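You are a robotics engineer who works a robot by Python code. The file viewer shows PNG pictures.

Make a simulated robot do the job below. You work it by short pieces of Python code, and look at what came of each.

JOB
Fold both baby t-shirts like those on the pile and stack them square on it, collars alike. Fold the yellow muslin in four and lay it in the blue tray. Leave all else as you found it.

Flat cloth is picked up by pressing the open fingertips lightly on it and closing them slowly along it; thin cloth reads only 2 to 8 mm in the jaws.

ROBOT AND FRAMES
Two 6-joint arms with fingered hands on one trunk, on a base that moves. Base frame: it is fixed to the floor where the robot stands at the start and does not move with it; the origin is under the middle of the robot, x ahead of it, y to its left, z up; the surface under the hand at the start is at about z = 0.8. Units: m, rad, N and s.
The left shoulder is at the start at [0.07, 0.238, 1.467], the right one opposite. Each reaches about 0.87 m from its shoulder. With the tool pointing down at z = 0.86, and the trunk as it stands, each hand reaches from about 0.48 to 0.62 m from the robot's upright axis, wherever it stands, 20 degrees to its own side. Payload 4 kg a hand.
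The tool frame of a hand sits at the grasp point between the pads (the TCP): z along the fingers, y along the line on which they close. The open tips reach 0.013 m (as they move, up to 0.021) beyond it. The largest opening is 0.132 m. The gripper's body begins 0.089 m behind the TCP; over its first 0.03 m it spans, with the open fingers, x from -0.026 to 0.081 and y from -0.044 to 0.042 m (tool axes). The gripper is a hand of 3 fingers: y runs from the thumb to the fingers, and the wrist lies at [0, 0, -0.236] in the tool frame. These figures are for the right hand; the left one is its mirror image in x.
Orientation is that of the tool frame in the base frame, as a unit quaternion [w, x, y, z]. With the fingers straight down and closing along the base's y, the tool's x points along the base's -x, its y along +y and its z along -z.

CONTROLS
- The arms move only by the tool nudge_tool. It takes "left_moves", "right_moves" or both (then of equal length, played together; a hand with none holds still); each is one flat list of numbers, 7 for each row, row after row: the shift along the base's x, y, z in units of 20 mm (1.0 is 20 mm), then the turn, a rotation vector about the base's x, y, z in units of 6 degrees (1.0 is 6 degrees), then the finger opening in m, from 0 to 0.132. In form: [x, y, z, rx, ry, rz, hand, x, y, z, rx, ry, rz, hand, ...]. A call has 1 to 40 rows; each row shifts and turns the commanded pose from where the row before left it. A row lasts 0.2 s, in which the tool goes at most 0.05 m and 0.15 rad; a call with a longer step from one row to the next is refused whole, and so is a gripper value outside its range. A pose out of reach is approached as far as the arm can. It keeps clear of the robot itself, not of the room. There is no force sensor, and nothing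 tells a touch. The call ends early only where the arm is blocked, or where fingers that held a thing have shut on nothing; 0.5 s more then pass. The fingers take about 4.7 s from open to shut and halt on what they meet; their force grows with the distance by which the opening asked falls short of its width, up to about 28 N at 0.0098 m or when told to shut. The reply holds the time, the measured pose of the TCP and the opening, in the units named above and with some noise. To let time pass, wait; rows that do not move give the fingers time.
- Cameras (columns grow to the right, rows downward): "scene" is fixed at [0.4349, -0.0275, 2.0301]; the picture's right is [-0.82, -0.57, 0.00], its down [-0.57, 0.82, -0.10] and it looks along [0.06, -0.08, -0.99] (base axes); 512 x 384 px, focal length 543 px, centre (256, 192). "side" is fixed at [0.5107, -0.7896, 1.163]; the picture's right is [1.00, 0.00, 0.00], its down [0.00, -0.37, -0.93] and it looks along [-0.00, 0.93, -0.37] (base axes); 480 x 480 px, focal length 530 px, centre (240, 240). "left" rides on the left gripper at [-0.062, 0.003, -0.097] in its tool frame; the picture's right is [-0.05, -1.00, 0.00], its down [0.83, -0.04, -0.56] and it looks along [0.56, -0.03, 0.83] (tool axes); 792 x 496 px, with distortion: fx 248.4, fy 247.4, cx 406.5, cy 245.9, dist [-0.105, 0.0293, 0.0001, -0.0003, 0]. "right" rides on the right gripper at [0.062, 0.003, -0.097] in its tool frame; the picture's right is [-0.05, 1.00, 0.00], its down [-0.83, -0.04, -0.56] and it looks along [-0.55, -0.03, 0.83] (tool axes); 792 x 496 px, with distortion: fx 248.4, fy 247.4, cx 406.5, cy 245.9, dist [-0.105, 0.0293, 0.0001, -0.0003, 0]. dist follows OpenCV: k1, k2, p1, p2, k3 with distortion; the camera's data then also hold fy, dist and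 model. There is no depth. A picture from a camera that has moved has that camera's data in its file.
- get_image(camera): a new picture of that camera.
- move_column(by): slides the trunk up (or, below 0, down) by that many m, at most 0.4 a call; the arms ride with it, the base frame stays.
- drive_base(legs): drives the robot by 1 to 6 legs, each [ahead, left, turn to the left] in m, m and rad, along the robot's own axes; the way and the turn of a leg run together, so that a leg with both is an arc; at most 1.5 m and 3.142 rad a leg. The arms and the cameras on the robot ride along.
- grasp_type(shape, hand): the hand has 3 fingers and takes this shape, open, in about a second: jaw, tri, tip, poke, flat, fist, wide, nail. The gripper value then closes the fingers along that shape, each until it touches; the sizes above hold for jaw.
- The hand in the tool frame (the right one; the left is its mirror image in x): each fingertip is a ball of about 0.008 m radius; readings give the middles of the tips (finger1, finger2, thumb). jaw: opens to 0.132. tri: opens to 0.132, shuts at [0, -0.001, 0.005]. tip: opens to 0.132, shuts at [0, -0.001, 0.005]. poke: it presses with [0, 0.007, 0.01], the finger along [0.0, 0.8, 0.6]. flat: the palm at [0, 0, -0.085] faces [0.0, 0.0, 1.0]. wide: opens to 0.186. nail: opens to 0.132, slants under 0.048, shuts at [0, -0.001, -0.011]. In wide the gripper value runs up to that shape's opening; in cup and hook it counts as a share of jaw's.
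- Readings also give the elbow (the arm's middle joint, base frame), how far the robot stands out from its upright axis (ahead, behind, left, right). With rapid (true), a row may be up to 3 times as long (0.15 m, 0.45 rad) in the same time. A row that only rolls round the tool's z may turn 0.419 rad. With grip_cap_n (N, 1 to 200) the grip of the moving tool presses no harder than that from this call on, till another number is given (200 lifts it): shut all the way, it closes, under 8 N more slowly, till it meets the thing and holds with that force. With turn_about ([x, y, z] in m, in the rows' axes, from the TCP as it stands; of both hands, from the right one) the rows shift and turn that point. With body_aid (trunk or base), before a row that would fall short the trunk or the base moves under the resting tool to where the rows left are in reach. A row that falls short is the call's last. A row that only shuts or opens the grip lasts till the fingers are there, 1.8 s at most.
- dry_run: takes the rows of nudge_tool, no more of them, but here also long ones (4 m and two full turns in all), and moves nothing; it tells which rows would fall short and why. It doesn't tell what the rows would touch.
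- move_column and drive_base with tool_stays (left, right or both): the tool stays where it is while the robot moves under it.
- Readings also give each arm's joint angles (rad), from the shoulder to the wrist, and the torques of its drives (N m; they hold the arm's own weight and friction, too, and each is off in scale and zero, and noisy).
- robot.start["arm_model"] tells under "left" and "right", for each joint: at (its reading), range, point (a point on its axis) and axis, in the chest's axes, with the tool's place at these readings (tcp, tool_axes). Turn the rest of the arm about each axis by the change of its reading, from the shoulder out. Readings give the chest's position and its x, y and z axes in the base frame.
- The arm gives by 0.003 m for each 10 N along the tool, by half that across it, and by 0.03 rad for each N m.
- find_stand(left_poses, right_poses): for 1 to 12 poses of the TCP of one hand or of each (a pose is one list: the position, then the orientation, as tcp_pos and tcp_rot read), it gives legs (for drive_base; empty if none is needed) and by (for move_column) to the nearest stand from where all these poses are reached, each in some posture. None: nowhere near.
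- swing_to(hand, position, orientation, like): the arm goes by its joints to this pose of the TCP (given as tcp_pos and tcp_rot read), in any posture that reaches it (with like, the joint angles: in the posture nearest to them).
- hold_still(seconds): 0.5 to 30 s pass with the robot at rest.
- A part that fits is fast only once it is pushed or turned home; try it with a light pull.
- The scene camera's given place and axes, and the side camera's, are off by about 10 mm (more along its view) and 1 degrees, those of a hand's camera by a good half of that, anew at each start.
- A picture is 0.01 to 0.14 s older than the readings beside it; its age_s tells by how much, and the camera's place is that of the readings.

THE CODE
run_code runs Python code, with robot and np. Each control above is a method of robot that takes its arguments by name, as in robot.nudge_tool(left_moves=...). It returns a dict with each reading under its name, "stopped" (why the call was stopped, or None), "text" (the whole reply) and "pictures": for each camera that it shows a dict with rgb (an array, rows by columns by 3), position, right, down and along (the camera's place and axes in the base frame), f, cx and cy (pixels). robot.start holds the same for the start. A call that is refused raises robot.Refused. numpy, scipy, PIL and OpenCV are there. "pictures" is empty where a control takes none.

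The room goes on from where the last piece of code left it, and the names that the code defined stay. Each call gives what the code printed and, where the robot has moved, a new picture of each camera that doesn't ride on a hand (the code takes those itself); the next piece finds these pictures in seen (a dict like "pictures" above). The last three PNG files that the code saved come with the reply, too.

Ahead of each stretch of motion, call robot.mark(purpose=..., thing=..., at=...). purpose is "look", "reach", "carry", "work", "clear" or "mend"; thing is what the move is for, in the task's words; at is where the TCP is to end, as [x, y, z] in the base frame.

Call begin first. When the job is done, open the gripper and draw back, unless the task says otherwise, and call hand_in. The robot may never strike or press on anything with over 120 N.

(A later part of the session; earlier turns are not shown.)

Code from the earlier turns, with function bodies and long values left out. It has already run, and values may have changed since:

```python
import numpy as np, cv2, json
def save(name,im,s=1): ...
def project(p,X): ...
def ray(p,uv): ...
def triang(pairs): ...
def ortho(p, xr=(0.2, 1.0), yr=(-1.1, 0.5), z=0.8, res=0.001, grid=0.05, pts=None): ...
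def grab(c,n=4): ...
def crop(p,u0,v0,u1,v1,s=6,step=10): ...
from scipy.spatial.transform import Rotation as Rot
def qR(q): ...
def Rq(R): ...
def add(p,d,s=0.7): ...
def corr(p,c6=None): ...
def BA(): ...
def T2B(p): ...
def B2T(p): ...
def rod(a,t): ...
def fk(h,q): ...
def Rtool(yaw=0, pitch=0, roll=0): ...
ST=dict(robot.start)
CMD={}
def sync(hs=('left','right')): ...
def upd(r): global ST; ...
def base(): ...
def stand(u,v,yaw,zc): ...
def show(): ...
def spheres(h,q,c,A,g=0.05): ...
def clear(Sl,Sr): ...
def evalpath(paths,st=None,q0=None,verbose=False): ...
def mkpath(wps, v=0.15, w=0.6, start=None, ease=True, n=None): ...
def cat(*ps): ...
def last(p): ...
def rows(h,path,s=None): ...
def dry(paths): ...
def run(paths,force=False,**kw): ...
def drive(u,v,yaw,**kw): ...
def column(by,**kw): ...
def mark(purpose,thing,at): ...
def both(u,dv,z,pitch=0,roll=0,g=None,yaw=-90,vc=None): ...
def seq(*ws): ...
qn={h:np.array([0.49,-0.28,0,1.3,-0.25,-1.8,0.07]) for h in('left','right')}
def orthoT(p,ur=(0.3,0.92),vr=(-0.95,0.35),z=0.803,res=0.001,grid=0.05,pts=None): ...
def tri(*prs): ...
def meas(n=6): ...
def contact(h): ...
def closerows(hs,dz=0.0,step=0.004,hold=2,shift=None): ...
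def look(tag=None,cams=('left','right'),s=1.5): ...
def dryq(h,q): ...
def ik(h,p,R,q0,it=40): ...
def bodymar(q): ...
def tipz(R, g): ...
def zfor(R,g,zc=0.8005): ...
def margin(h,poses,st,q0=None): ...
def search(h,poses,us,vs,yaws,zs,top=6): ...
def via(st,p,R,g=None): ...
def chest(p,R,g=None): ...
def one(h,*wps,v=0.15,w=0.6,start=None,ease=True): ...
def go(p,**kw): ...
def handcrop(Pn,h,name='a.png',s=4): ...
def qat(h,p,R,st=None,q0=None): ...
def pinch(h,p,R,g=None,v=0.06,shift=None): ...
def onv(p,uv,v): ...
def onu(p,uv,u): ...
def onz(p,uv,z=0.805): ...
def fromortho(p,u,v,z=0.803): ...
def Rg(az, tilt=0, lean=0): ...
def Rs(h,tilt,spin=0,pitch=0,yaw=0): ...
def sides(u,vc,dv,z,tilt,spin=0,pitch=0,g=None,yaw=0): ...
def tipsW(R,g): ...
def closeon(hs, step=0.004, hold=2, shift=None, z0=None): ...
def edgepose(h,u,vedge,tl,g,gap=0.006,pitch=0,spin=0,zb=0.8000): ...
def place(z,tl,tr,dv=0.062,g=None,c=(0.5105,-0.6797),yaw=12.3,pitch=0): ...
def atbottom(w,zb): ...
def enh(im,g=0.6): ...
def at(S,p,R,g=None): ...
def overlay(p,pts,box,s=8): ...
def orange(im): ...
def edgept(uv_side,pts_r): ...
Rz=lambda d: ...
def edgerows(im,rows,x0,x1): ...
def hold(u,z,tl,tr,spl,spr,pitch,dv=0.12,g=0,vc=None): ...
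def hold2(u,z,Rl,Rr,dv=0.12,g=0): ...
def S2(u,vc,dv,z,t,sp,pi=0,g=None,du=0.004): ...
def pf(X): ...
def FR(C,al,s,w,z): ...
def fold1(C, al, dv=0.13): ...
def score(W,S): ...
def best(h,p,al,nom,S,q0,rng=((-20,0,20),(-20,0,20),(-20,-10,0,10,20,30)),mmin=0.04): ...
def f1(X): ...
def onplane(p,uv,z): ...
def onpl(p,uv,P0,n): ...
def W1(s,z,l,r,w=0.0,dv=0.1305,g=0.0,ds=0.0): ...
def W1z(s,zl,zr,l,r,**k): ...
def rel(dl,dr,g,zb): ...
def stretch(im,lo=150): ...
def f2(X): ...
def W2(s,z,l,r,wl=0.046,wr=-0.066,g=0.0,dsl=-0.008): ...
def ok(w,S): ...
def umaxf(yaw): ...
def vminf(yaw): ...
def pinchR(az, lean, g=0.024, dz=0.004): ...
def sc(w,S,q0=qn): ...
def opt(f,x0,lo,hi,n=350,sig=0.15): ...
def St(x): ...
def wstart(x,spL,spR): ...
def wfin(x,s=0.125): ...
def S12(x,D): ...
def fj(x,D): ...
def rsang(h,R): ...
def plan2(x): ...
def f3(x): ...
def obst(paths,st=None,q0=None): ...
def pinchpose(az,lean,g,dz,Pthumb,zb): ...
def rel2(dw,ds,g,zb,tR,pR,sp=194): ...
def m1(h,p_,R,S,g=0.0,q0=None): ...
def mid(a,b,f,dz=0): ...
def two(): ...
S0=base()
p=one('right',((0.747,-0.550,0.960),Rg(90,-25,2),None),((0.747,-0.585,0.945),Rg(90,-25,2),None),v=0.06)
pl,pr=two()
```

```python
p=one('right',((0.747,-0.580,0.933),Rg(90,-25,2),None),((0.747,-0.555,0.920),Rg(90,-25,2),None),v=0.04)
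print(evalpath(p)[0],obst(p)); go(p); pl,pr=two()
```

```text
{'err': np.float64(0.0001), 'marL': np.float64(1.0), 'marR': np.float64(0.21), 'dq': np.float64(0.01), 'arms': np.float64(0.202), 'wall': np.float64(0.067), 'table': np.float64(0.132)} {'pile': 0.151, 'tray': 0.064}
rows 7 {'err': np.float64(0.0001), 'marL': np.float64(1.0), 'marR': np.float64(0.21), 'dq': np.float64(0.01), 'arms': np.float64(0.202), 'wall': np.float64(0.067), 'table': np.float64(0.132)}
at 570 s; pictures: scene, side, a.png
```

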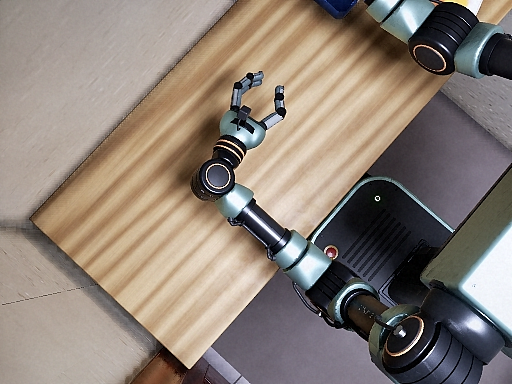

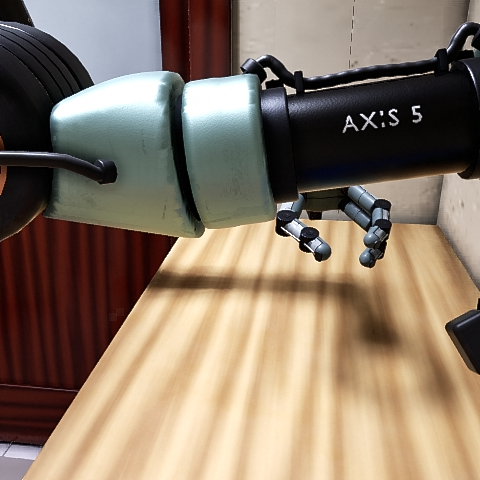

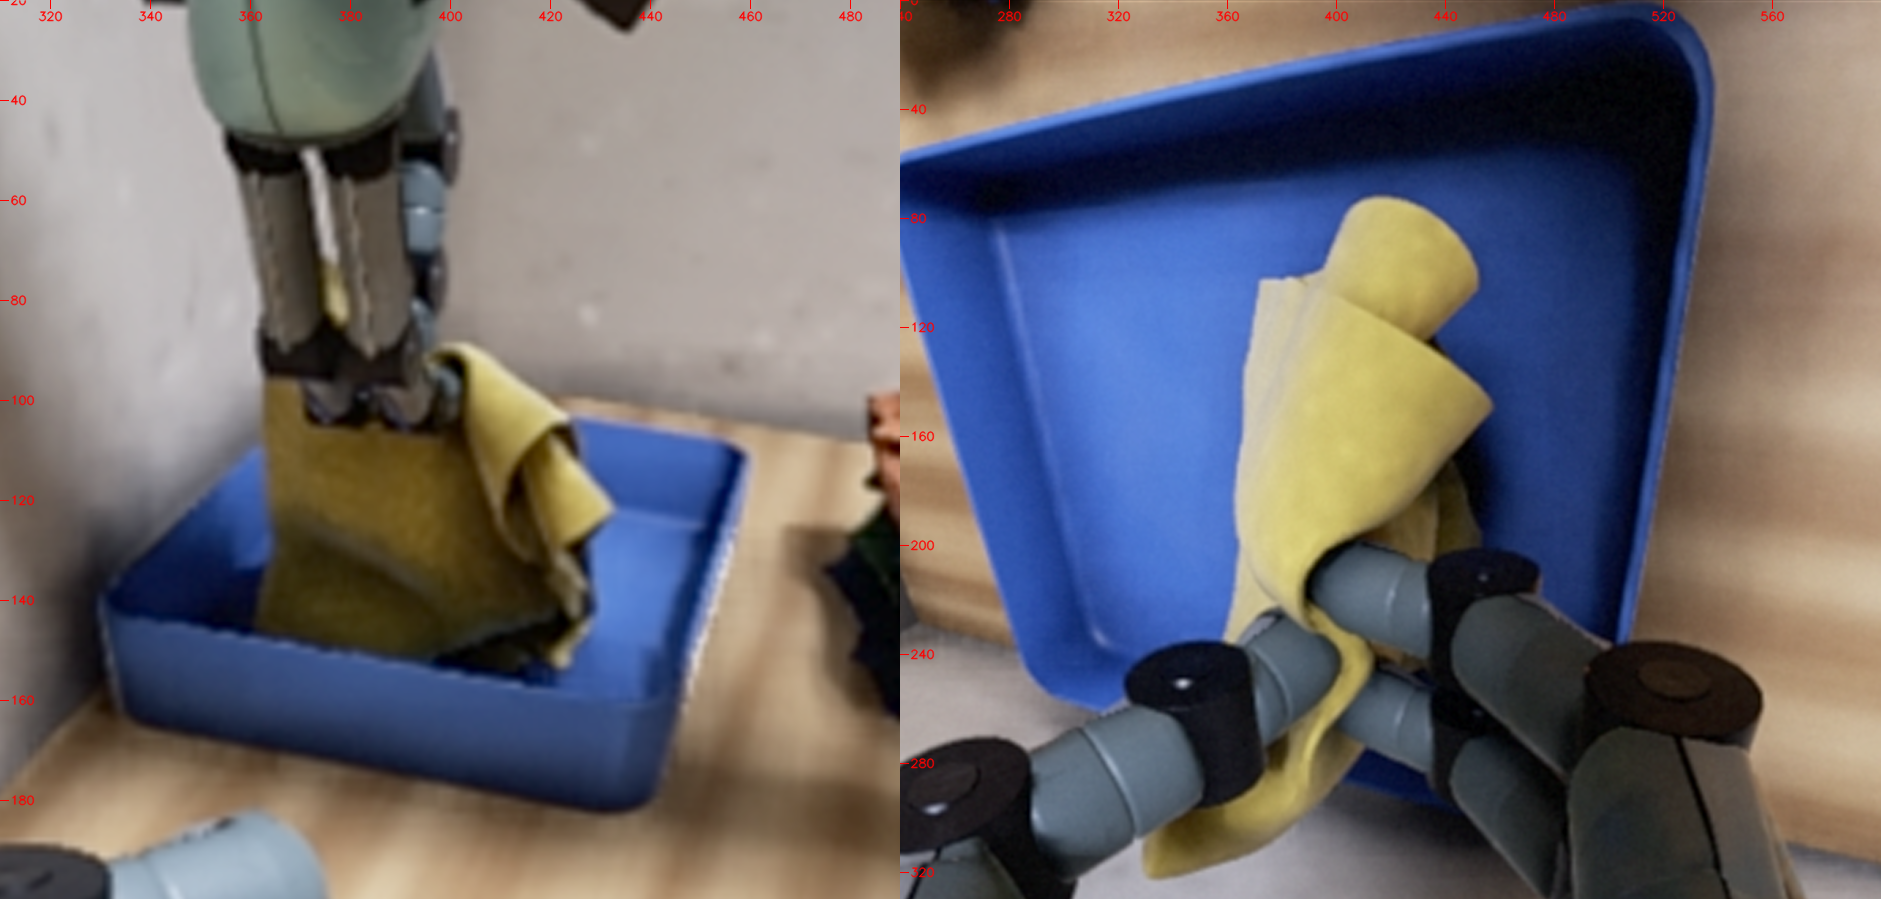

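```python
for uv in ((423,153),(417,155),(410,154),(427,143)):
    print('L',uv,np.round(onz(pl,uv,0.806),3))
for uv in ((372,103),(363,180),(360,232),(453,192),(448,178),(443,170)):
    print('R',uv,np.round(onz(pr,uv,0.806),3),np.round(onz(pr,uv,0.825),3))
print(tri((pl,(432,122)),(pr,(418,72))))
print(tri((pl,(422,105)),(pr,(457,149))))
save('b.png',np.hstack([crop(enh(pl['rgb'],0.5),350,80,450,170,10,10),crop(enh(pr['rgb'],0.6),330,60,510,240,5,20)]),1)
```

```text
L (423, 153) [ 0.697 -0.603  0.806]
L (417, 155) [ 0.706 -0.592  0.806]
L (410, 154) [ 0.72  -0.591  0.806]
L (427, 143) [ 0.698 -0.647  0.806]
R (372, 103) [ 0.69  -0.632  0.806] [ 0.69  -0.619  0.825]
R (363, 180) [ 0.758 -0.651  0.806] [ 0.752 -0.637  0.825]
R (360, 232) [ 0.819 -0.664  0.806] [ 0.807 -0.649  0.825]
R (453, 192) [ 0.761 -0.559  0.806] [ 0.754 -0.554  0.825]
R (448, 178) [ 0.749 -0.564  0.806] [ 0.744 -0.558  0.825]
R (443, 170) [ 0.743 -0.568  0.806] [ 0.738 -0.562  0.825]
(array([ 0.679 , -0.5537,  0.8888]), array([0.0006, 0.0006]))
(array([ 0.6987, -0.5273,  0.9215]), array([0.0059, 0.0059]))
at 570 s; pictures: b.png
```

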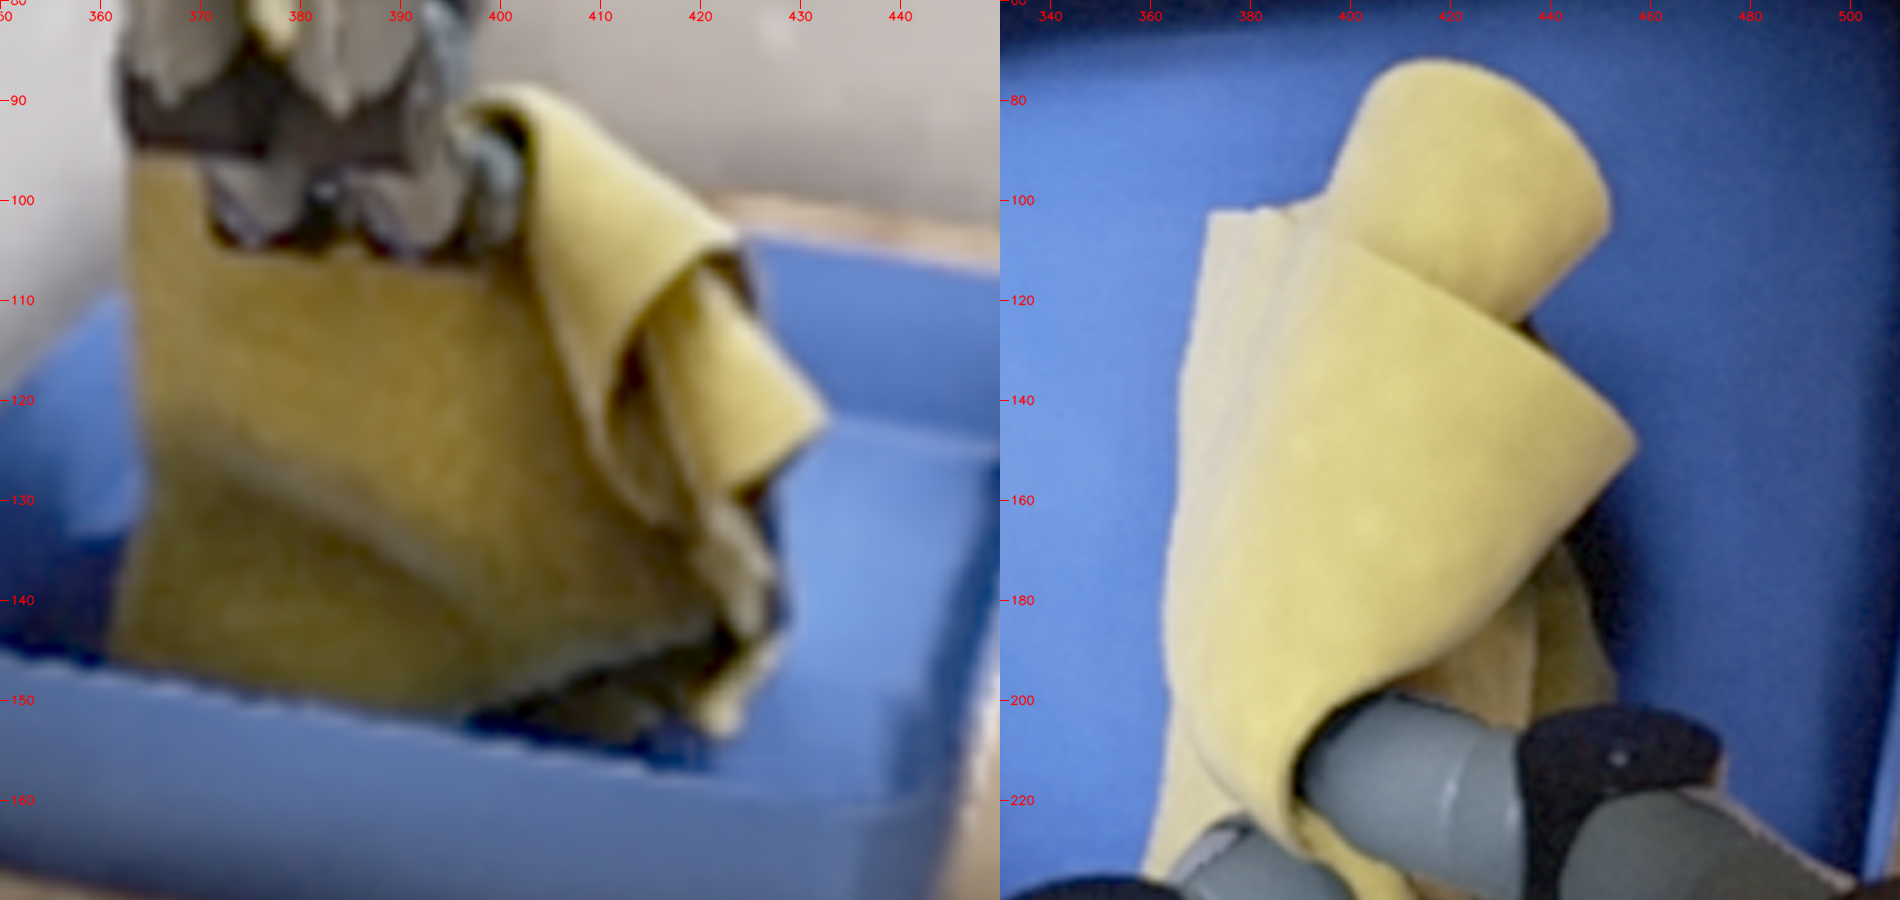

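```python
c,A=base()
qc={h:np.array(ST[h+'_joint angles']) for h in('left','right')}
for dz in (0,-0.02,-0.04):
    S=(c+[0,0,dz],A)
    print(dz,[(v_,z_,[(t,m1('right',(0.747,v_,z_),Rg(90,t,2),S,0.0,qc)[0]) for t in (-10,-25,-35)]) for v_,z_ in ((-0.555,0.92),(-0.69,0.828),(-0.70,0.828),(-0.68,0.92))])
p=one('right',((0.747,-0.62,0.895),Rg(90,-25,2),None),((0.747,-0.665,0.865),Rg(90,-25,2),None),((0.747,-0.69,0.832),Rg(90,-25,2),None),v=0.06)
print(dry(p)); print(evalpath(p)[0],obst(p))
```

```text
0 [(-0.555, 0.92, [(-10, 0.21), (-25, 0.24), (-35, 0.18)]), (-0.69, 0.828, [(-10, -0.03), (-25, -0.29), (-35, -0.11)]), (-0.7, 0.828, [(-10, 0.01), (-25, -0.12), (-35, -0.02)]), (-0.68, 0.92, [(-10, 0.33), (-25, 0.34), (-35, 0.38)])]
-0.02 [(-0.555, 0.92, [(-10, 0.16), (-25, 0.21), (-35, 0.18)]), (-0.69, 0.828, [(-10, -0.18), (-25, 0.05), (-35, -0.1)]), (-0.7, 0.828, [(-10, -0.28), (-25, -0.01), (-35, -0.17)]), (-0.68, 0.92, [(-10, 0.27), (-25, 0.29), (-35, 0.33)])]
-0.04 [(-0.555, 0.92, [(-10, 0.11), (-25, 0.16), (-35, 0.18)]), (-0.69, 0.828, [(-10, 0.08), (-25, 0.2), (-35, 0.15)]), (-0.7, 0.828, [(-10, 0.01), (-25, 0.17), (-35, 0.13)]), (-0.68, 0.92, [(-10, 0.22), (-25, 0.24), (-35, 0.28)])]
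every row is in reach
right fingertips at the last pose, as now bent (base frame): [[0.65, -0.765, 0.826], [0.673, -0.768, 0.825], [0.661, -0.776, 0.833]]
{'err': np.float64(0.0023), 'marL': np.float64(1.0), 'marR': np.float64(0.15), 'dq': np.float64(0.24), 'arms': np.float64(0.205), 'wall': np.float64(0.067), 'table': np.float64(0.078)} {'pile': 0.072, 'tray': 0.031}
at 570 s; pictures: scene, side
```

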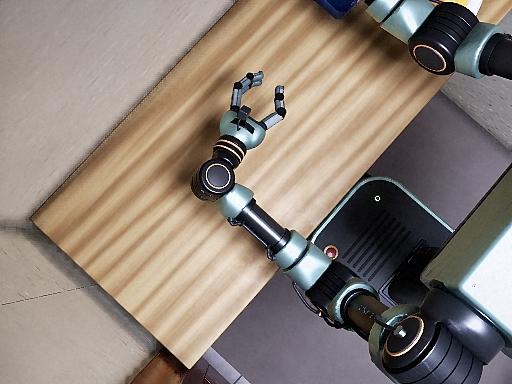

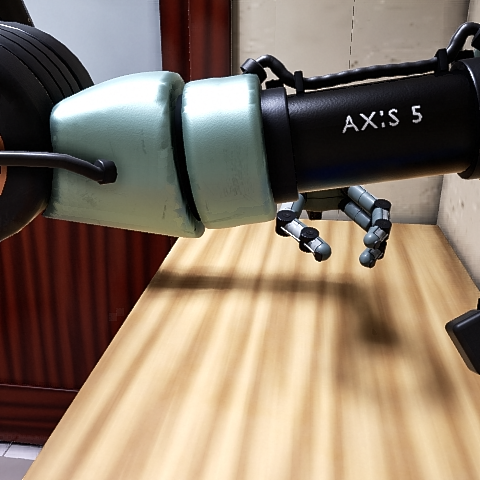

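```python
p=one('right',((0.747,-0.60,0.910),Rg(90,-25,2),None),((0.747,-0.635,0.895),Rg(90,-25,2),None),v=0.06)
print(obst(p)); go(p); pl,pr=two()
```

```text
{'pile': 0.116, 'tray': 0.067}
rows 9 {'err': np.float64(0.0002), 'marL': np.float64(1.0), 'marR': np.float64(0.25), 'dq': np.float64(0.02), 'arms': np.float64(0.205), 'wall': np.float64(0.067), 'table': np.float64(0.132)}
at 572 s; pictures: scene, side, a.png
```

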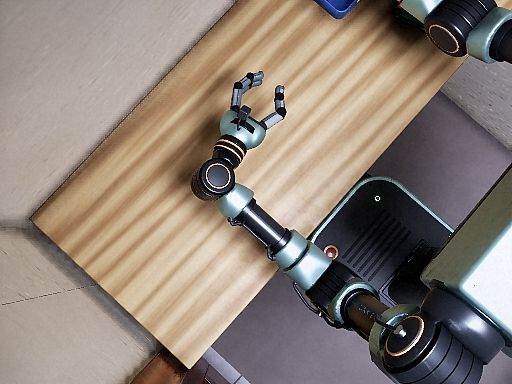

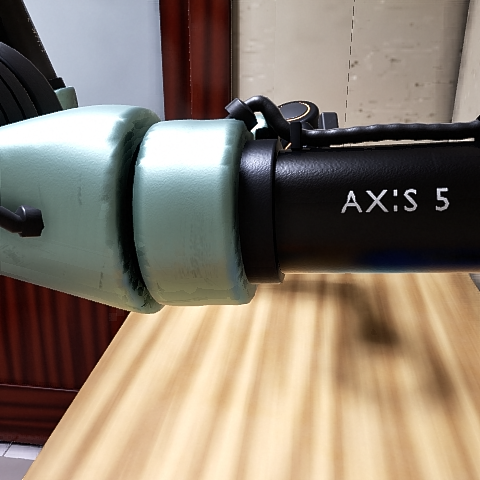

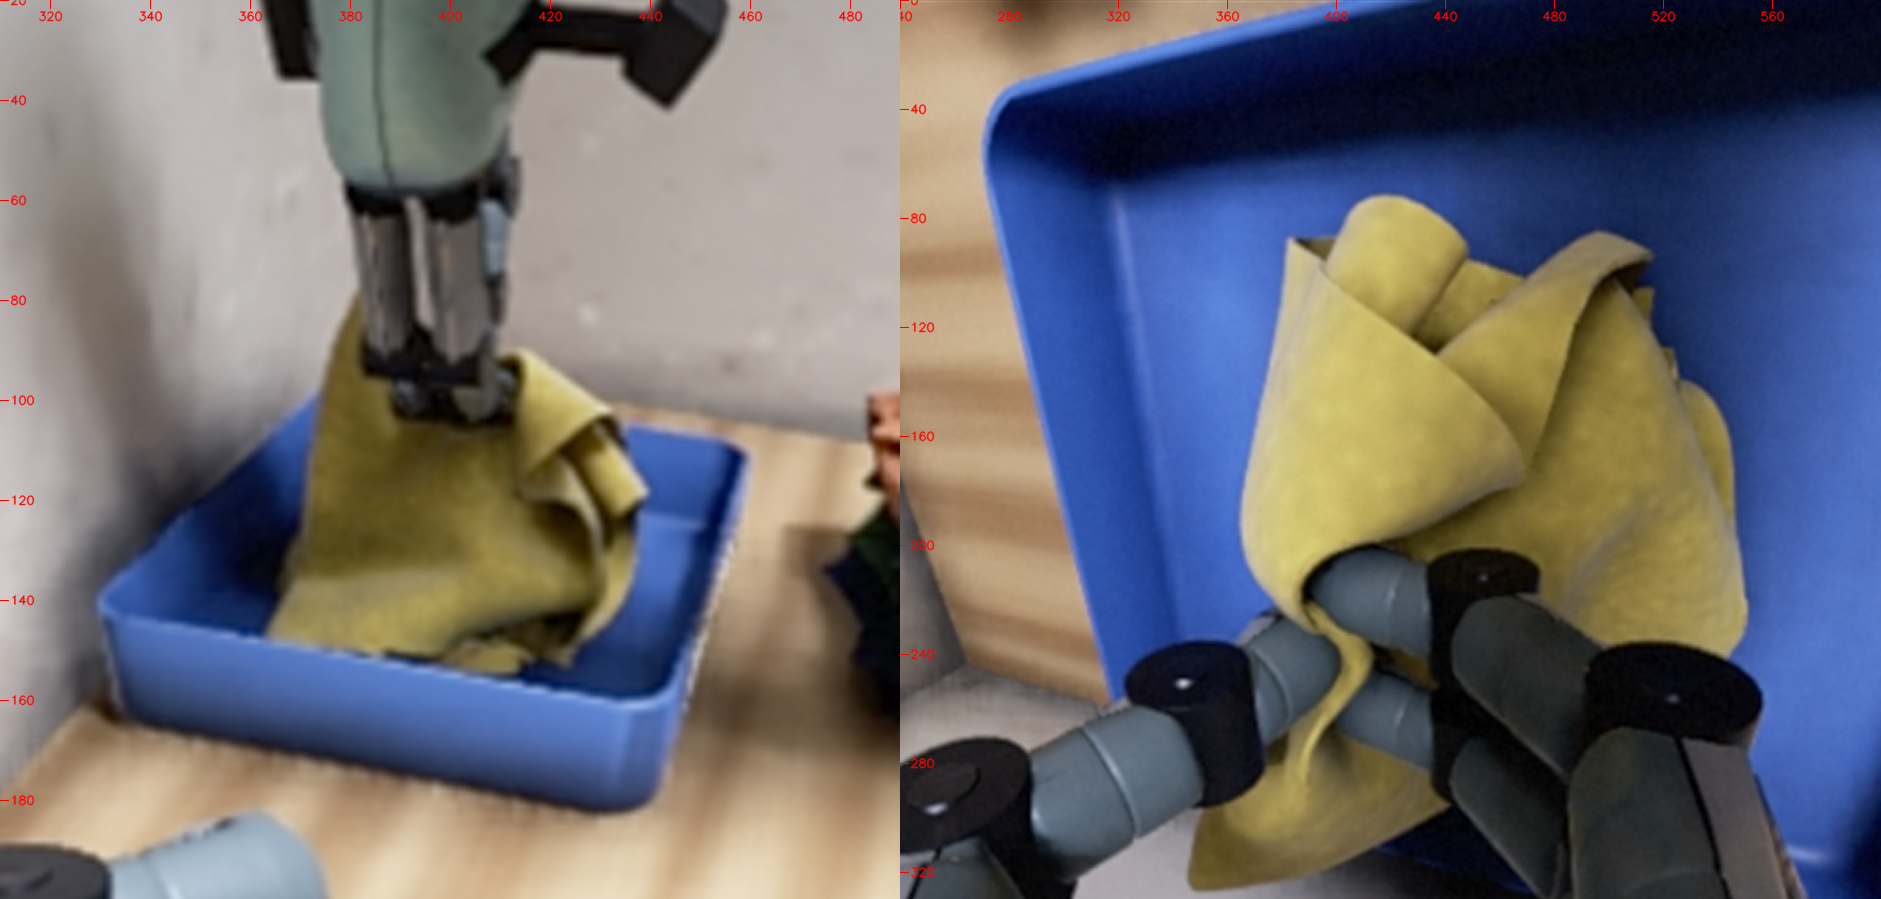

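```python
pl=grab('left',8); pr=grab('right',6)
save('b.png',np.hstack([crop(enh(pl['rgb'],0.55),355,75,455,170,9.47,10)[:899],crop(enh(pr['rgb'],0.7),370,60,570,260,4.5,20)[:899]]),1)
for uv in ((516,107),(524,130),(530,141),(545,180),(550,225),(515,95),(495,85),(450,96),(383,88)):
    print('R',uv,np.round(onz(pr,uv,0.806),3),np.round(onz(pr,uv,0.825),3))
```

```text
R (516, 107) [ 0.695 -0.596  0.806] [ 0.694 -0.595  0.825]
R (524, 130) [ 0.707 -0.59   0.806] [ 0.705 -0.59   0.825]
R (530, 141) [ 0.714 -0.586  0.806] [ 0.711 -0.586  0.825]
R (545, 180) [ 0.737 -0.573  0.806] [ 0.732 -0.574  0.825]
R (550, 225) [ 0.767 -0.563  0.806] [ 0.759 -0.565  0.825]
R (515, 95) [ 0.688 -0.598  0.806] [ 0.688 -0.597  0.825]
R (495, 85) [ 0.683 -0.61   0.806] [ 0.683 -0.607  0.825]
R (450, 96) [ 0.688 -0.637  0.806] [ 0.688 -0.632  0.825]
R (383, 88) [ 0.681 -0.686  0.806] [ 0.682 -0.675  0.825]
at 572 s; pictures: b.png
```

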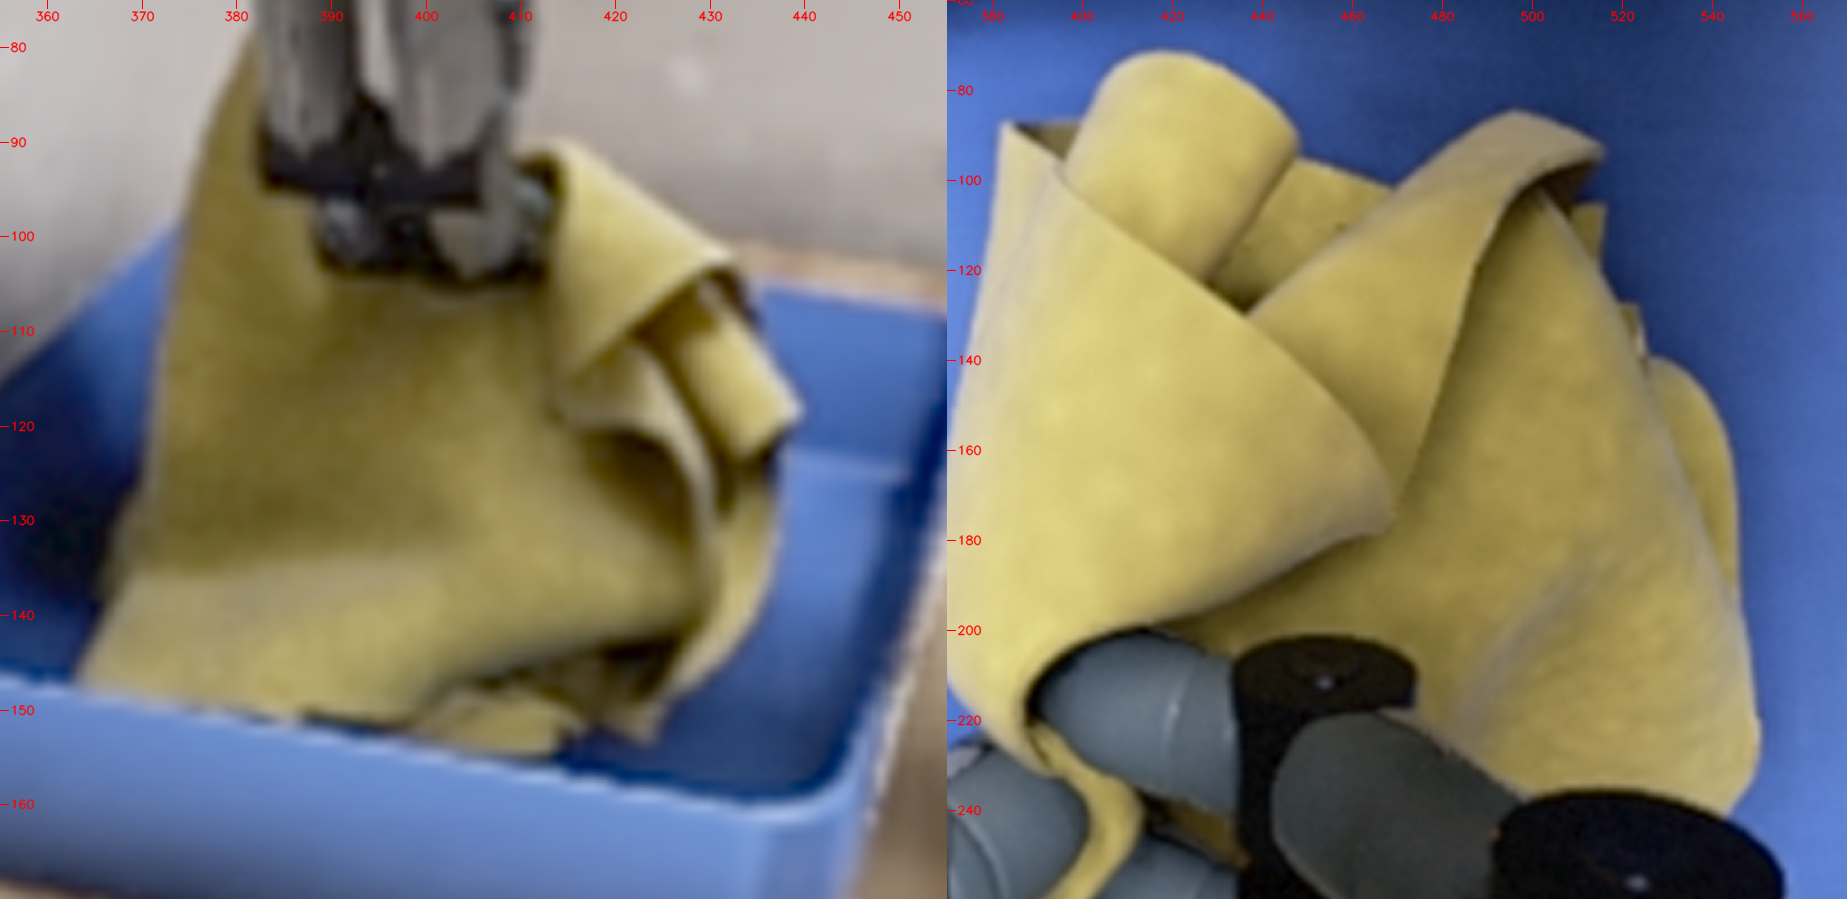

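```python
print(robot.start['arm_model']['right']['range'])
rng=np.random.default_rng(0)
def bestq(h,p,R,S,n=12):
    c,A=S; rg=np.array(robot.start['arm_model'][h]['range']); out=[]
    for i in range(n):
        q0=qn[h].copy()
        if i: q0[6]=rng.uniform(rg[6,0],rg[6,1]); q0[4]=rng.uniform(-1.5,1.5); q0[5]=rng.uniform(-1.9,-0.3)
        q,e,m=ik(h,A.T@(np.array(p)-c),A.T@R,q0,it=100)
        if e<0.001 and not any(np.abs(q-o[1]).max()<0.1 for o in out): out.append((m,q))
    return sorted(out,key=lambda x:-x[0])
S=stand(0.10,-0.59,0,1.36)
for az,tl,ln in ((0,10,20),(0,25,20),(180,-15,5),(180,0,5),(180,-35,5)):
    for P in ((0.68,0.835),(0.81,0.96),(0.67,1.10)):
        o=[]
        for h,s in(('left',1),('right',-1)):
            R=Rg(az,tl,-s*ln*(1 if az==0 else -1))
            b=bestq(h,(P[0],-0.625+s*0.055,P[1]),R,S,6)
            o.append((round(b[0][0],2),np.round(b[0][1],2).tolist()) if b else None)
        print(az,tl,ln,P,o)
```

```text
[[-1.15192, 2.96706], [-0.40143, 2.56563], [0.0, 0.0], [0.03491, 2.51327], [-2.86234, 2.86234], [-2.00713, 2.00713], [-3.00197, 3.00197]]
0 10 20 (0.68, 0.835) [(np.float64(-0.09), [0.44, -0.28, 0.0, 1.07, 0.07, -1.32, 0.12]), (np.float64(0.04), [0.41, -0.14, 0.0, 1.16, 0.21, -1.38, 0.06])]
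0 10 20 (0.81, 0.96) [None, (np.float64(0.21), [1.01, -0.11, 0.0, 0.53, 0.28, -1.34, 0.08])]
0 10 20 (0.67, 1.1) [None, None]
0 25 20 (0.68, 0.835) [(np.float64(-0.21), [0.23, -0.34, 0.0, 1.3, -0.02, -1.08, 0.08]), (np.float64(-0.06), [0.21, -0.18, 0.0, 1.38, 0.15, -1.14, 0.04])]
0 25 20 (0.81, 0.96) [(np.float64(0.01), [0.73, -0.28, 0.0, 0.94, 0.05, -1.2, 0.21]), (np.float64(0.13), [0.69, -0.15, 0.0, 1.05, 0.18, -1.28, 0.13])]
0 25 20 (0.67, 1.1) [None, (np.float64(-0.12), [0.44, -0.32, 0.0, 1.93, -0.0, -1.92, 0.15])]
180 -15 5 (0.68, 0.835) [None, None]
180 -15 5 (0.81, 0.96) [(np.float64(0.0), [1.08, -0.32, 0.0, 0.38, -0.15, -1.21, -2.83]), (np.float64(0.04), [0.92, -0.22, 0.0, 0.71, -0.09, -1.37, -2.96])]
180 -15 5 (0.67, 1.1) [None, None]
180 0 5 (0.68, 0.835) [(np.float64(-0.07), [0.69, -0.35, 0.0, 0.69, -0.18, -1.39, -2.89]), (np.float64(0.0), [0.6, -0.24, 0.0, 0.89, -0.11, -1.49, -3.0])]
180 0 5 (0.81, 0.96) [None, None]
180 0 5 (0.67, 1.1) [None, None]
180 -35 5 (0.68, 0.835) [None, None]
180 -35 5 (0.81, 0.96) [None, None]
180 -35 5 (0.67, 1.1) [None, None]
at 572 s; pictures: none, as the robot has not moved
```

```python
def pair(uc,vc,z,az,tl,ln,hw=0.055,g=0.0,dz=(0,0)):
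    return {h:(np.array([uc,vc+s*hw,z]),Rg(-s*az,tl,-s*ln),g) for h,s in(('left',1),('right',-1))}
def evp(w,S):
    r,q=evalpath({h:[w[h]] for h in w},S,qn); o=obst({h:[w[h]] for h in w},S,q)
    m=min(r['marL'],r['marR'],q['left'][3]-0.35,q['right'][3]-0.35)-10*r['err']
    return (round(float(m),2),float(r['arms']),float(r['wall']),o['pile'],o['tray'])
for zc in (1.30,1.38):
  S=stand(0.10,-0.59,0,zc)
  for az,ln in ((0,30),(0,42),(25,30),(25,42)):
    print('zc',zc,'az',az,'ln',ln)
    for P,tls in (((0.68,0.835),(0,10,25)),((0.81,0.96),(10,25,45)),((0.69,1.09),(25,45,60))):
        print('   ',P,[(tl,evp(pair(P[0],-0.625,P[1],az,tl,ln),S)) for tl in tls])
```

```text
zc 1.3 az 0 ln 30
    (0.68, 0.835) [(0, (0.04, 0.053, 0.023, 0.037, 0.004)), (10, (-0.05, 0.051, 0.023, 0.022, -0.0)), (25, (-0.18, 0.043, 0.023, -0.004, -0.007))]
    (0.81, 0.96) [(10, (0.15, 0.051, 0.023, 0.18, 0.094)), (25, (0.05, 0.043, 0.023, 0.122, 0.096)), (45, (-0.13, 0.022, 0.023, 0.08, 0.097))]
    (0.69, 1.09) [(25, (-0.32, 0.051, 0.023, 0.104, 0.223)), (45, (-1.85, 0.115, 0.023, 0.116, 0.2)), (60, (-2.92, 0.105, 0.023, 0.123, 0.206))]
zc 1.3 az 0 ln 42
    (0.68, 0.835) [(0, (0.12, 0.067, 0.006, 0.033, 0.001)), (10, (0.04, 0.069, 0.009, 0.013, -0.004)), (25, (-0.07, 0.073, 0.021, -0.015, -0.009))]
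    (0.81, 0.96) [(10, (0.21, 0.069, 0.009, 0.176, 0.092)), (25, (0.12, 0.073, 0.021, 0.118, 0.094)), (45, (-0.06, 0.063, 0.023, 0.069, 0.096))]
    (0.69, 1.09) [(25, (-0.07, 0.073, 0.021, 0.102, 0.227)), (45, (-1.06, 0.104, 0.023, 0.109, 0.199)), (60, (-2.15, 0.105, 0.023, 0.122, 0.188))]
zc 1.3 az 25 ln 30
    (0.68, 0.835) [(0, (0.12, 0.054, 0.023, 0.052, 0.008)), (10, (0.07, 0.063, 0.023, 0.041, 0.003)), (25, (-0.0, 0.064, 0.023, 0.015, -0.007))]
    (0.81, 0.96) [(10, (-0.68, 0.08, 0.023, 0.17, 0.104)), (25, (0.18, 0.064, 0.023, 0.172, 0.095)), (45, (0.1, 0.067, 0.018, 0.103, 0.098))]
    (0.69, 1.09) [(25, (0.01, 0.064, 0.023, 0.121, 0.226)), (45, (-0.11, 0.067, 0.018, 0.104, 0.226)), (60, (-0.26, 0.07, 0.023, 0.105, 0.225))]
zc 1.3 az 25 ln 42
    (0.68, 0.835) [(0, (-0.38, 0.067, 0.02, 0.047, 0.0)), (10, (0.17, 0.064, 0.006, 0.044, 0.002)), (25, (0.1, 0.067, -0.006, 0.018, -0.008))]
    (0.81, 0.96) [(10, (-0.85, 0.082, 0.007, 0.153, 0.105)), (25, (-0.06, 0.067, -0.006, 0.18, 0.093)), (45, (0.17, 0.071, -0.005, 0.11, 0.096))]
    (0.69, 1.09) [(25, (0.1, 0.067, -0.006, 0.127, 0.227)), (45, (0.01, 0.071, -0.008, 0.115, 0.227)), (60, (-0.15, 0.074, 0.006, 0.106, 0.226))]
zc 1.38 az 0 ln 30
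    (0.68, 0.835) [(0, (0.09, 0.053, 0.023, 0.037, 0.004)), (10, (0.0, 0.051, 0.023, 0.022, -0.0)), (25, (-0.11, 0.043, 0.023, -0.004, -0.007))]
    (0.81, 0.96) [(10, (-0.39, 0.054, 0.023, 0.186, 0.094)), (25, (0.07, 0.043, 0.023, 0.173, 0.096)), (45, (-0.09, 0.022, 0.023, 0.129, 0.097))]
    (0.69, 1.09) [(25, (-0.22, 0.043, 0.023, 0.169, 0.227)), (45, (-1.44, 0.09, 0.023, 0.174, 0.194)), (60, (-2.06, 0.105, 0.023, 0.175, 0.188))]
zc 1.38 az 0 ln 42
    (0.68, 0.835) [(0, (0.11, 0.068, 0.007, 0.033, 0.001)), (10, (0.09, 0.069, 0.009, 0.014, -0.004)), (25, (-0.02, 0.073, 0.022, -0.015, -0.009))]
    (0.81, 0.96) [(10, (-0.42, 0.075, 0.01, 0.177, 0.096)), (25, (0.14, 0.073, 0.021, 0.165, 0.094)), (45, (-0.03, 0.063, 0.023, 0.12, 0.096))]
    (0.69, 1.09) [(25, (-0.1, 0.073, 0.02, 0.169, 0.227)), (45, (-0.72, 0.084, 0.023, 0.164, 0.211)), (60, (-1.53, 0.098, 0.023, 0.176, 0.186))]
zc 1.38 az 25 ln 30
    (0.68, 0.835) [(0, (-0.61, 0.065, 0.023, 0.036, -0.009)), (10, (0.12, 0.063, 0.023, 0.041, 0.003)), (25, (0.04, 0.064, 0.023, 0.014, -0.007))]
    (0.81, 0.96) [(10, (-0.86, 0.088, 0.023, 0.159, 0.11)), (25, (-0.33, 0.066, 0.023, 0.181, 0.095)), (45, (0.12, 0.067, 0.019, 0.154, 0.098))]
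    (0.69, 1.09) [(25, (0.01, 0.064, 0.023, 0.178, 0.226)), (45, (-0.12, 0.067, 0.018, 0.166, 0.226)), (60, (-0.24, 0.07, 0.023, 0.158, 0.225))]
zc 1.38 az 25 ln 42
    (0.68, 0.835) [(0, (-0.83, 0.085, 0.02, 0.014, -0.009)), (10, (-0.5, 0.072, 0.007, 0.027, -0.01)), (25, (0.15, 0.067, -0.005, 0.017, -0.008))]
    (0.81, 0.96) [(10, (-1.07, 0.091, 0.008, 0.143, 0.113)), (25, (-0.62, 0.075, -0.003, 0.164, 0.105)), (45, (0.19, 0.071, -0.004, 0.152, 0.096))]
    (0.69, 1.09) [(25, (0.12, 0.067, -0.006, 0.184, 0.227)), (45, (-0.01, 0.071, -0.006, 0.167, 0.227)), (60, (-0.15, 0.074, 0.008, 0.156, 0.226))]
at 572 s; pictures: none, as the robot has not moved
```

```python
S=base(); qL=dict(qn)
def mr(P,R,S,g=0.0):
    c,A=S; q,e,m=ik('right',A.T@(np.array(P)-c),A.T@R,qn['right'],it=100); return round(float(min(m,q[3]-0.35)-10*e),2)
for zc in (1.30,1.36):
  S=stand(0.102,-0.261,0.4,zc); print('zc',zc)
  for u_,z_ in ((0.45,0.99),(0.50,0.99),(0.55,0.99),(0.50,0.94),(0.55,0.88),(0.62,0.835),(0.68,0.82),(0.72,0.82),(0.76,0.82)):
    print(u_,z_,[(t,mr((u_,-0.39,z_),Rg(0,t,5),S)) for t in (-20,-10,0,10,25,40)])
for zc in (1.26,1.32,1.38):
  S=stand(0.10,-0.39,0,zc)
  print(zc,[(u_,evp(pair(u_,-0.39,0.813,25,10,30,g=0.03),S)) for u_ in (0.52,0.56,0.60)])
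```

```text
zc 1.3
0.45 0.99 [(-20, -3.7), (-10, -3.64), (0, -4.38), (10, -3.49), (25, -3.18), (40, -3.44)]
0.5 0.99 [(-20, -3.18), (-10, -2.59), (0, -2.22), (10, -2.29), (25, -2.98), (40, -2.76)]
0.55 0.99 [(-20, -2.59), (-10, -2.18), (0, -1.6), (10, -1.19), (25, -2.09), (40, -2.4)]
0.5 0.94 [(-20, -2.34), (-10, -1.77), (0, -1.3), (10, -1.51), (25, -2.77), (40, -3.74)]
0.55 0.88 [(-20, -1.05), (-10, -0.71), (0, -0.26), (10, -0.34), (25, -0.97), (40, -1.31)]
0.62 0.835 [(-20, 0.03), (-10, 0.02), (0, -0.06), (10, -0.14), (25, -0.27), (40, -0.38)]
0.68 0.82 [(-20, -0.03), (-10, 0.13), (0, 0.06), (10, -0.02), (25, -0.13), (40, -0.22)]
0.72 0.82 [(-20, -0.28), (-10, -0.31), (0, 0.13), (10, 0.06), (25, -0.05), (40, -0.14)]
0.76 0.82 [(-20, -0.62), (-10, -0.25), (0, -0.18), (10, 0.13), (25, 0.02), (40, -0.06)]
zc 1.36
0.45 0.99 [(-20, -2.43), (-10, -1.98), (0, -1.92), (10, -3.17), (25, -4.19), (40, -2.99)]
0.5 0.99 [(-20, -2.18), (-10, -1.63), (0, -1.14), (10, -1.42), (25, -2.73), (40, -3.04)]
0.55 0.99 [(-20, -1.71), (-10, -1.34), (0, -0.84), (10, -0.6), (25, -1.42), (40, -1.95)]
0.5 0.94 [(-20, -1.42), (-10, -0.96), (0, -0.47), (10, -0.99), (25, -1.7), (40, -1.86)]
0.55 0.88 [(-20, -0.3), (-10, -0.11), (0, -0.2), (10, -0.29), (25, -0.49), (40, -0.73)]
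0.62 0.835 [(-20, 0.12), (-10, 0.04), (0, -0.04), (10, -0.11), (25, -0.22), (40, -0.3)]
0.68 0.82 [(-20, -0.19), (-10, 0.07), (0, 0.08), (10, 0.0), (25, -0.09), (40, -0.17)]
0.72 0.82 [(-20, -0.51), (-10, -0.15), (0, 0.13), (10, 0.08), (25, -0.02), (40, -0.1)]
0.76 0.82 [(-20, -0.84), (-10, -0.47), (0, -0.13), (10, 0.11), (25, 0.05), (40, -0.03)]
1.26 [(0.52, (-0.15, 0.052, 0.223, 0.044, 0.086)), (0.56, (-0.07, 0.052, 0.223, 0.035, 0.05)), (0.6, (-0.0, 0.052, 0.209, 0.029, 0.024))]
1.32 [(0.52, (-0.12, 0.052, 0.223, 0.044, 0.086)), (0.56, (-0.05, 0.052, 0.223, 0.037, 0.05)), (0.6, (0.01, 0.052, 0.21, 0.043, 0.024))]
1.38 [(0.52, (-0.08, 0.052, 0.223, 0.044, 0.086)), (0.56, (-0.02, 0.052, 0.223, 0.037, 0.05)), (0.6, (0.04, 0.052, 0.21, 0.043, 0.024))]
at 572 s; pictures: none, as the robot has not moved
```

```python
for zc in (1.30,1.36,1.42):
  S=stand(0,0,0,zc); print('zc',zc)
  for u_,z_ in ((0.62,1.03),(0.56,1.03),(0.56,0.97),(0.60,0.92),(0.60,0.86),(0.56,0.82),(0.60,0.82),(0.63,0.82)):
    print(u_,z_,[(t,mr((u_,-0.18,z_),Rg(0,t,0),S)) for t in (-20,-10,0,10,20,30)])
for zc in (1.30,1.36):
  S=stand(0.0,-0.39,0,zc)
  print(zc,[(u_,evp(pair(u_,-0.39,0.813,25,10,30,g=0.03),S)) for u_ in (0.52,0.56,0.60)])
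```

```text
zc 1.3
0.62 1.03 [(-20, -0.13), (-10, -0.56), (0, -0.47), (10, -0.18), (20, 0.06), (30, 0.01)]
0.56 1.03 [(-20, -1.55), (-10, -1.44), (0, -1.15), (10, -0.71), (20, -0.17), (30, -0.12)]
0.56 0.97 [(-20, -0.96), (-10, -0.84), (0, -0.54), (10, -0.1), (20, -0.05), (30, -0.13)]
0.6 0.92 [(-20, 0.09), (-10, 0.04), (0, 0.08), (10, 0.08), (20, 0.01), (30, -0.05)]
0.6 0.86 [(-20, 0.02), (-10, 0.2), (0, 0.14), (10, 0.08), (20, 0.01), (30, -0.05)]
0.56 0.82 [(-20, 0.18), (-10, 0.15), (0, 0.08), (10, 0.01), (20, -0.04), (30, -0.11)]
0.6 0.82 [(-20, -0.11), (-10, 0.21), (0, 0.15), (10, 0.08), (20, 0.02), (30, -0.04)]
0.63 0.82 [(-20, -0.36), (-10, 0.04), (0, 0.19), (10, 0.13), (20, 0.06), (30, 0.01)]
zc 1.36
0.62 1.03 [(-20, -0.26), (-10, -0.05), (0, 0.01), (10, 0.09), (20, 0.06), (30, -0.01)]
0.56 1.03 [(-20, -0.96), (-10, -0.84), (0, -0.54), (10, -0.1), (20, -0.05), (30, -0.13)]
0.56 0.97 [(-20, -0.32), (-10, -0.23), (0, 0.02), (10, 0.01), (20, -0.06), (30, -0.13)]
0.6 0.92 [(-20, 0.02), (-10, 0.2), (0, 0.14), (10, 0.08), (20, 0.01), (30, -0.05)]
0.6 0.86 [(-20, -0.18), (-10, 0.1), (0, 0.15), (10, 0.08), (20, 0.02), (30, -0.03)]
0.56 0.82 [(-20, -0.02), (-10, 0.17), (0, 0.1), (10, 0.03), (20, -0.02), (30, -0.08)]
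0.6 0.82 [(-20, -0.34), (-10, -0.01), (0, 0.17), (10, 0.1), (20, 0.03), (30, -0.01)]
0.63 0.82 [(-20, -0.59), (-10, -0.22), (0, -0.17), (10, 0.15), (20, 0.08), (30, 0.03)]
zc 1.42
0.62 1.03 [(-20, -0.06), (-10, 0.15), (0, 0.16), (10, 0.11), (20, 0.05), (30, -0.02)]
0.56 1.03 [(-20, -0.32), (-10, -0.23), (0, 0.02), (10, 0.01), (20, -0.06), (30, -0.13)]
0.56 0.97 [(-20, 0.11), (-10, 0.11), (0, 0.08), (10, 0.01), (20, -0.05), (30, -0.12)]
0.6 0.92 [(-20, -0.18), (-10, 0.1), (0, 0.15), (10, 0.08), (20, 0.02), (30, -0.03)]
0.6 0.86 [(-20, -0.43), (-10, -0.07), (0, 0.18), (10, 0.11), (20, 0.04), (30, -0.0)]
0.56 0.82 [(-20, -0.31), (-10, -0.01), (0, 0.13), (10, 0.06), (20, 0.01), (30, -0.04)]
0.6 0.82 [(-20, -0.62), (-10, -0.26), (0, -0.39), (10, 0.13), (20, 0.07), (30, 0.02)]
0.63 0.82 [(-20, -0.85), (-10, -0.49), (0, -0.16), (10, -0.11), (20, 0.12), (30, 0.06)]
1.3 [(0.52, (0.04, 0.052, 0.223, 0.044, 0.086)), (0.56, (0.11, 0.052, 0.223, 0.037, 0.05)), (0.6, (0.18, 0.052, 0.211, 0.043, 0.024))]
1.36 [(0.52, (0.06, 0.052, 0.223, 0.044, 0.086)), (0.56, (0.14, 0.052, 0.223, 0.037, 0.05)), (0.6, (-0.39, 0.057, 0.215, 0.041, 0.026))]
at 572 s; pictures: none, as the robot has not moved
```

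```python
c,A=base(); S1=(c+[0,0,0.04],A)
st={h:(CMD[h][0]+[0,0,0.04],CMD[h][1],CMD[h][2]) for h in CMD}
RLw=Rg(-25,12,-30)
wp={'right':[((0.742,-0.60,0.99),Rg(88,-22,-4),None),((0.725,-0.535,1.04),Rg(60,-5,-12),None),((0.70,-0.445,1.035),Rg(0,18,0),None)],
    'left':[((0.64,-0.21,1.0),None,None),((0.65,-0.17,0.985),None,None),((0.655,-0.14,0.96),RLw,None)]}
Rl=CMD['left'][1]; dv=Rot.from_matrix(RLw@Rl.T).as_rotvec(); print(np.degrees(np.linalg.norm(dv)))
for i,a in ((0,0.25),(1,0.6)): wp['left'][i]=(wp['left'][i][0],Rot.from_rotvec(a*dv).as_matrix()@Rl,None)
p=mkpath(wp,v=0.12,w=0.6,start=st)
print(len(p['right']),evalpath(p,S1)[0],obst(p,S1))
```

```text
52.54224731264563
18 {'err': np.float64(0.0016), 'marL': np.float64(0.11), 'marR': np.float64(0.0), 'dq': np.float64(0.13), 'arms': np.float64(0.203), 'wall': np.float64(0.071), 'table': np.float64(0.175)} {'pile': 0.143, 'tray': 0.11}
at 572 s; pictures: none, as the robot has not moved
```

```python
mark('mend','yellow muslin',(0.47,-0.385,1.03))
column(0.04)
wp['right'][2]=((0.70,-0.455,1.035),Rg(0,17,3),None)
p=mkpath(wp,v=0.12,w=0.6)
print(obst(p)); go(p); show(); Pn=look()
```

```text
{'pile': 0.143, 'tray': 0.109}
right hand would fall short: row 10, 13 (row 10: joint 5 at its end (1 is at the shoulder); short by 0.011 m and 0.122 rad; another posture of the arm reaches the last pose; with body_aid the robot looks for a place from which the rows are in reach)
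left fingertips at the last pose, as now bent (base frame): [[0.649, -0.236, 0.967], [0.66, -0.219, 0.954], [0.613, -0.207, 0.953]]
right fingertips at the last pose, as now bent (base frame): [[0.652, -0.522, 1.035], [0.65, -0.546, 1.034], [0.638, -0.533, 1.034]]
Traceback (most recent call last):
  File "code246", line 5, in <module>
    print(obst(p)); go(p); show(); Pn=look()
                    ~~^^^
  File "code27", line 5, in go
    if not t.startswith('every'): print(t); raise RuntimeError('dry')
                                            ^^^^^^^^^^^^^^^^^^^^^^^^^
RuntimeError: dry
at 574 s; pictures: scene, side
```

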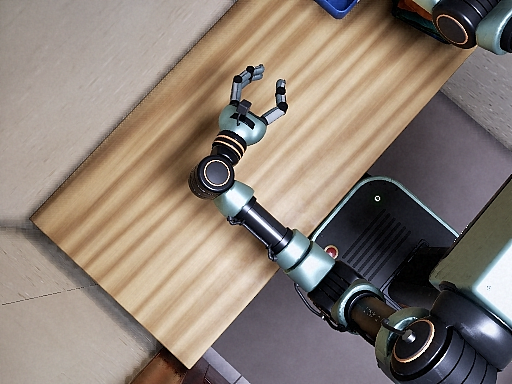

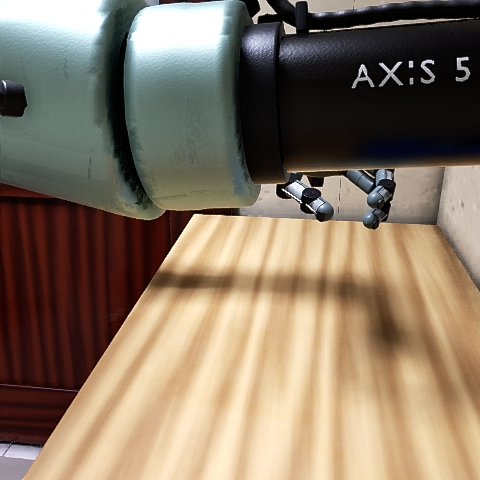

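```python
def Rpre(R,pitch): return Rot.from_euler('y',-pitch,degrees=True).as_matrix()@R
wp['right']=[((0.742,-0.60,0.99),Rpre(Rg(88,-20,0),10),None),((0.73,-0.54,1.035),Rpre(Rg(55,-8,6),20),None),((0.71,-0.455,1.03),Rg(0,20,3),None)]
p=mkpath(wp,v=0.12,w=0.6)
print(evalpath(p)[0],obst(p)); go(p); show(); Pn=look()
```

```text
{'err': np.float64(0.0002), 'marL': np.float64(0.11), 'marR': np.float64(0.04), 'dq': np.float64(0.19), 'arms': np.float64(0.218), 'wall': np.float64(0.075), 'table': np.float64(0.174)} {'pile': 0.143, 'tray': 0.109}
rows 18 {'err': np.float64(0.0002), 'marL': np.float64(0.11), 'marR': np.float64(0.04), 'dq': np.float64(0.19), 'arms': np.float64(0.218), 'wall': np.float64(0.075), 'table': np.float64(0.174)}
t 577.7 chest [ 0.105 -0.261  1.34 ] yaw 0.4 travel [-0.787, 0.153] out [0.64, 0.25, 0.3, 0.3]
left [ 0.6547 -0.1394  0.9608] err [-0.3  0.6  0.8] rot err 0.009 w 0.0279 tips [[-0.0122, 0.0228, 0.0045], [0.0121, 0.0227, 0.0062], [0.0002, -0.0238, 0.0042]] 
   q [0.506, 0.017, 0.0, 1.438, 0.623, -1.902, -0.171] tau [12.62, 0.62, -0.26, 4.23, 0.59, 0.05, 0.1]
right [ 0.7091 -0.4542  1.0317] err [-0.9  0.8  1.7] rot err 0.003 w 0.0061 tips [[0.0117, 0.0074, 0.0038], [-0.0124, 0.0082, 0.0039], [-0.0007, -0.0045, -0.0004]] 
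   q [0.532, -0.094, 0.0, 1.717, -0.047, -1.897, 0.026] tau [13.81, -1.05, -0.47, 5.99, 0.16, 0.26, 0.13]
at 580 s; pictures: scene, side, a.png
```

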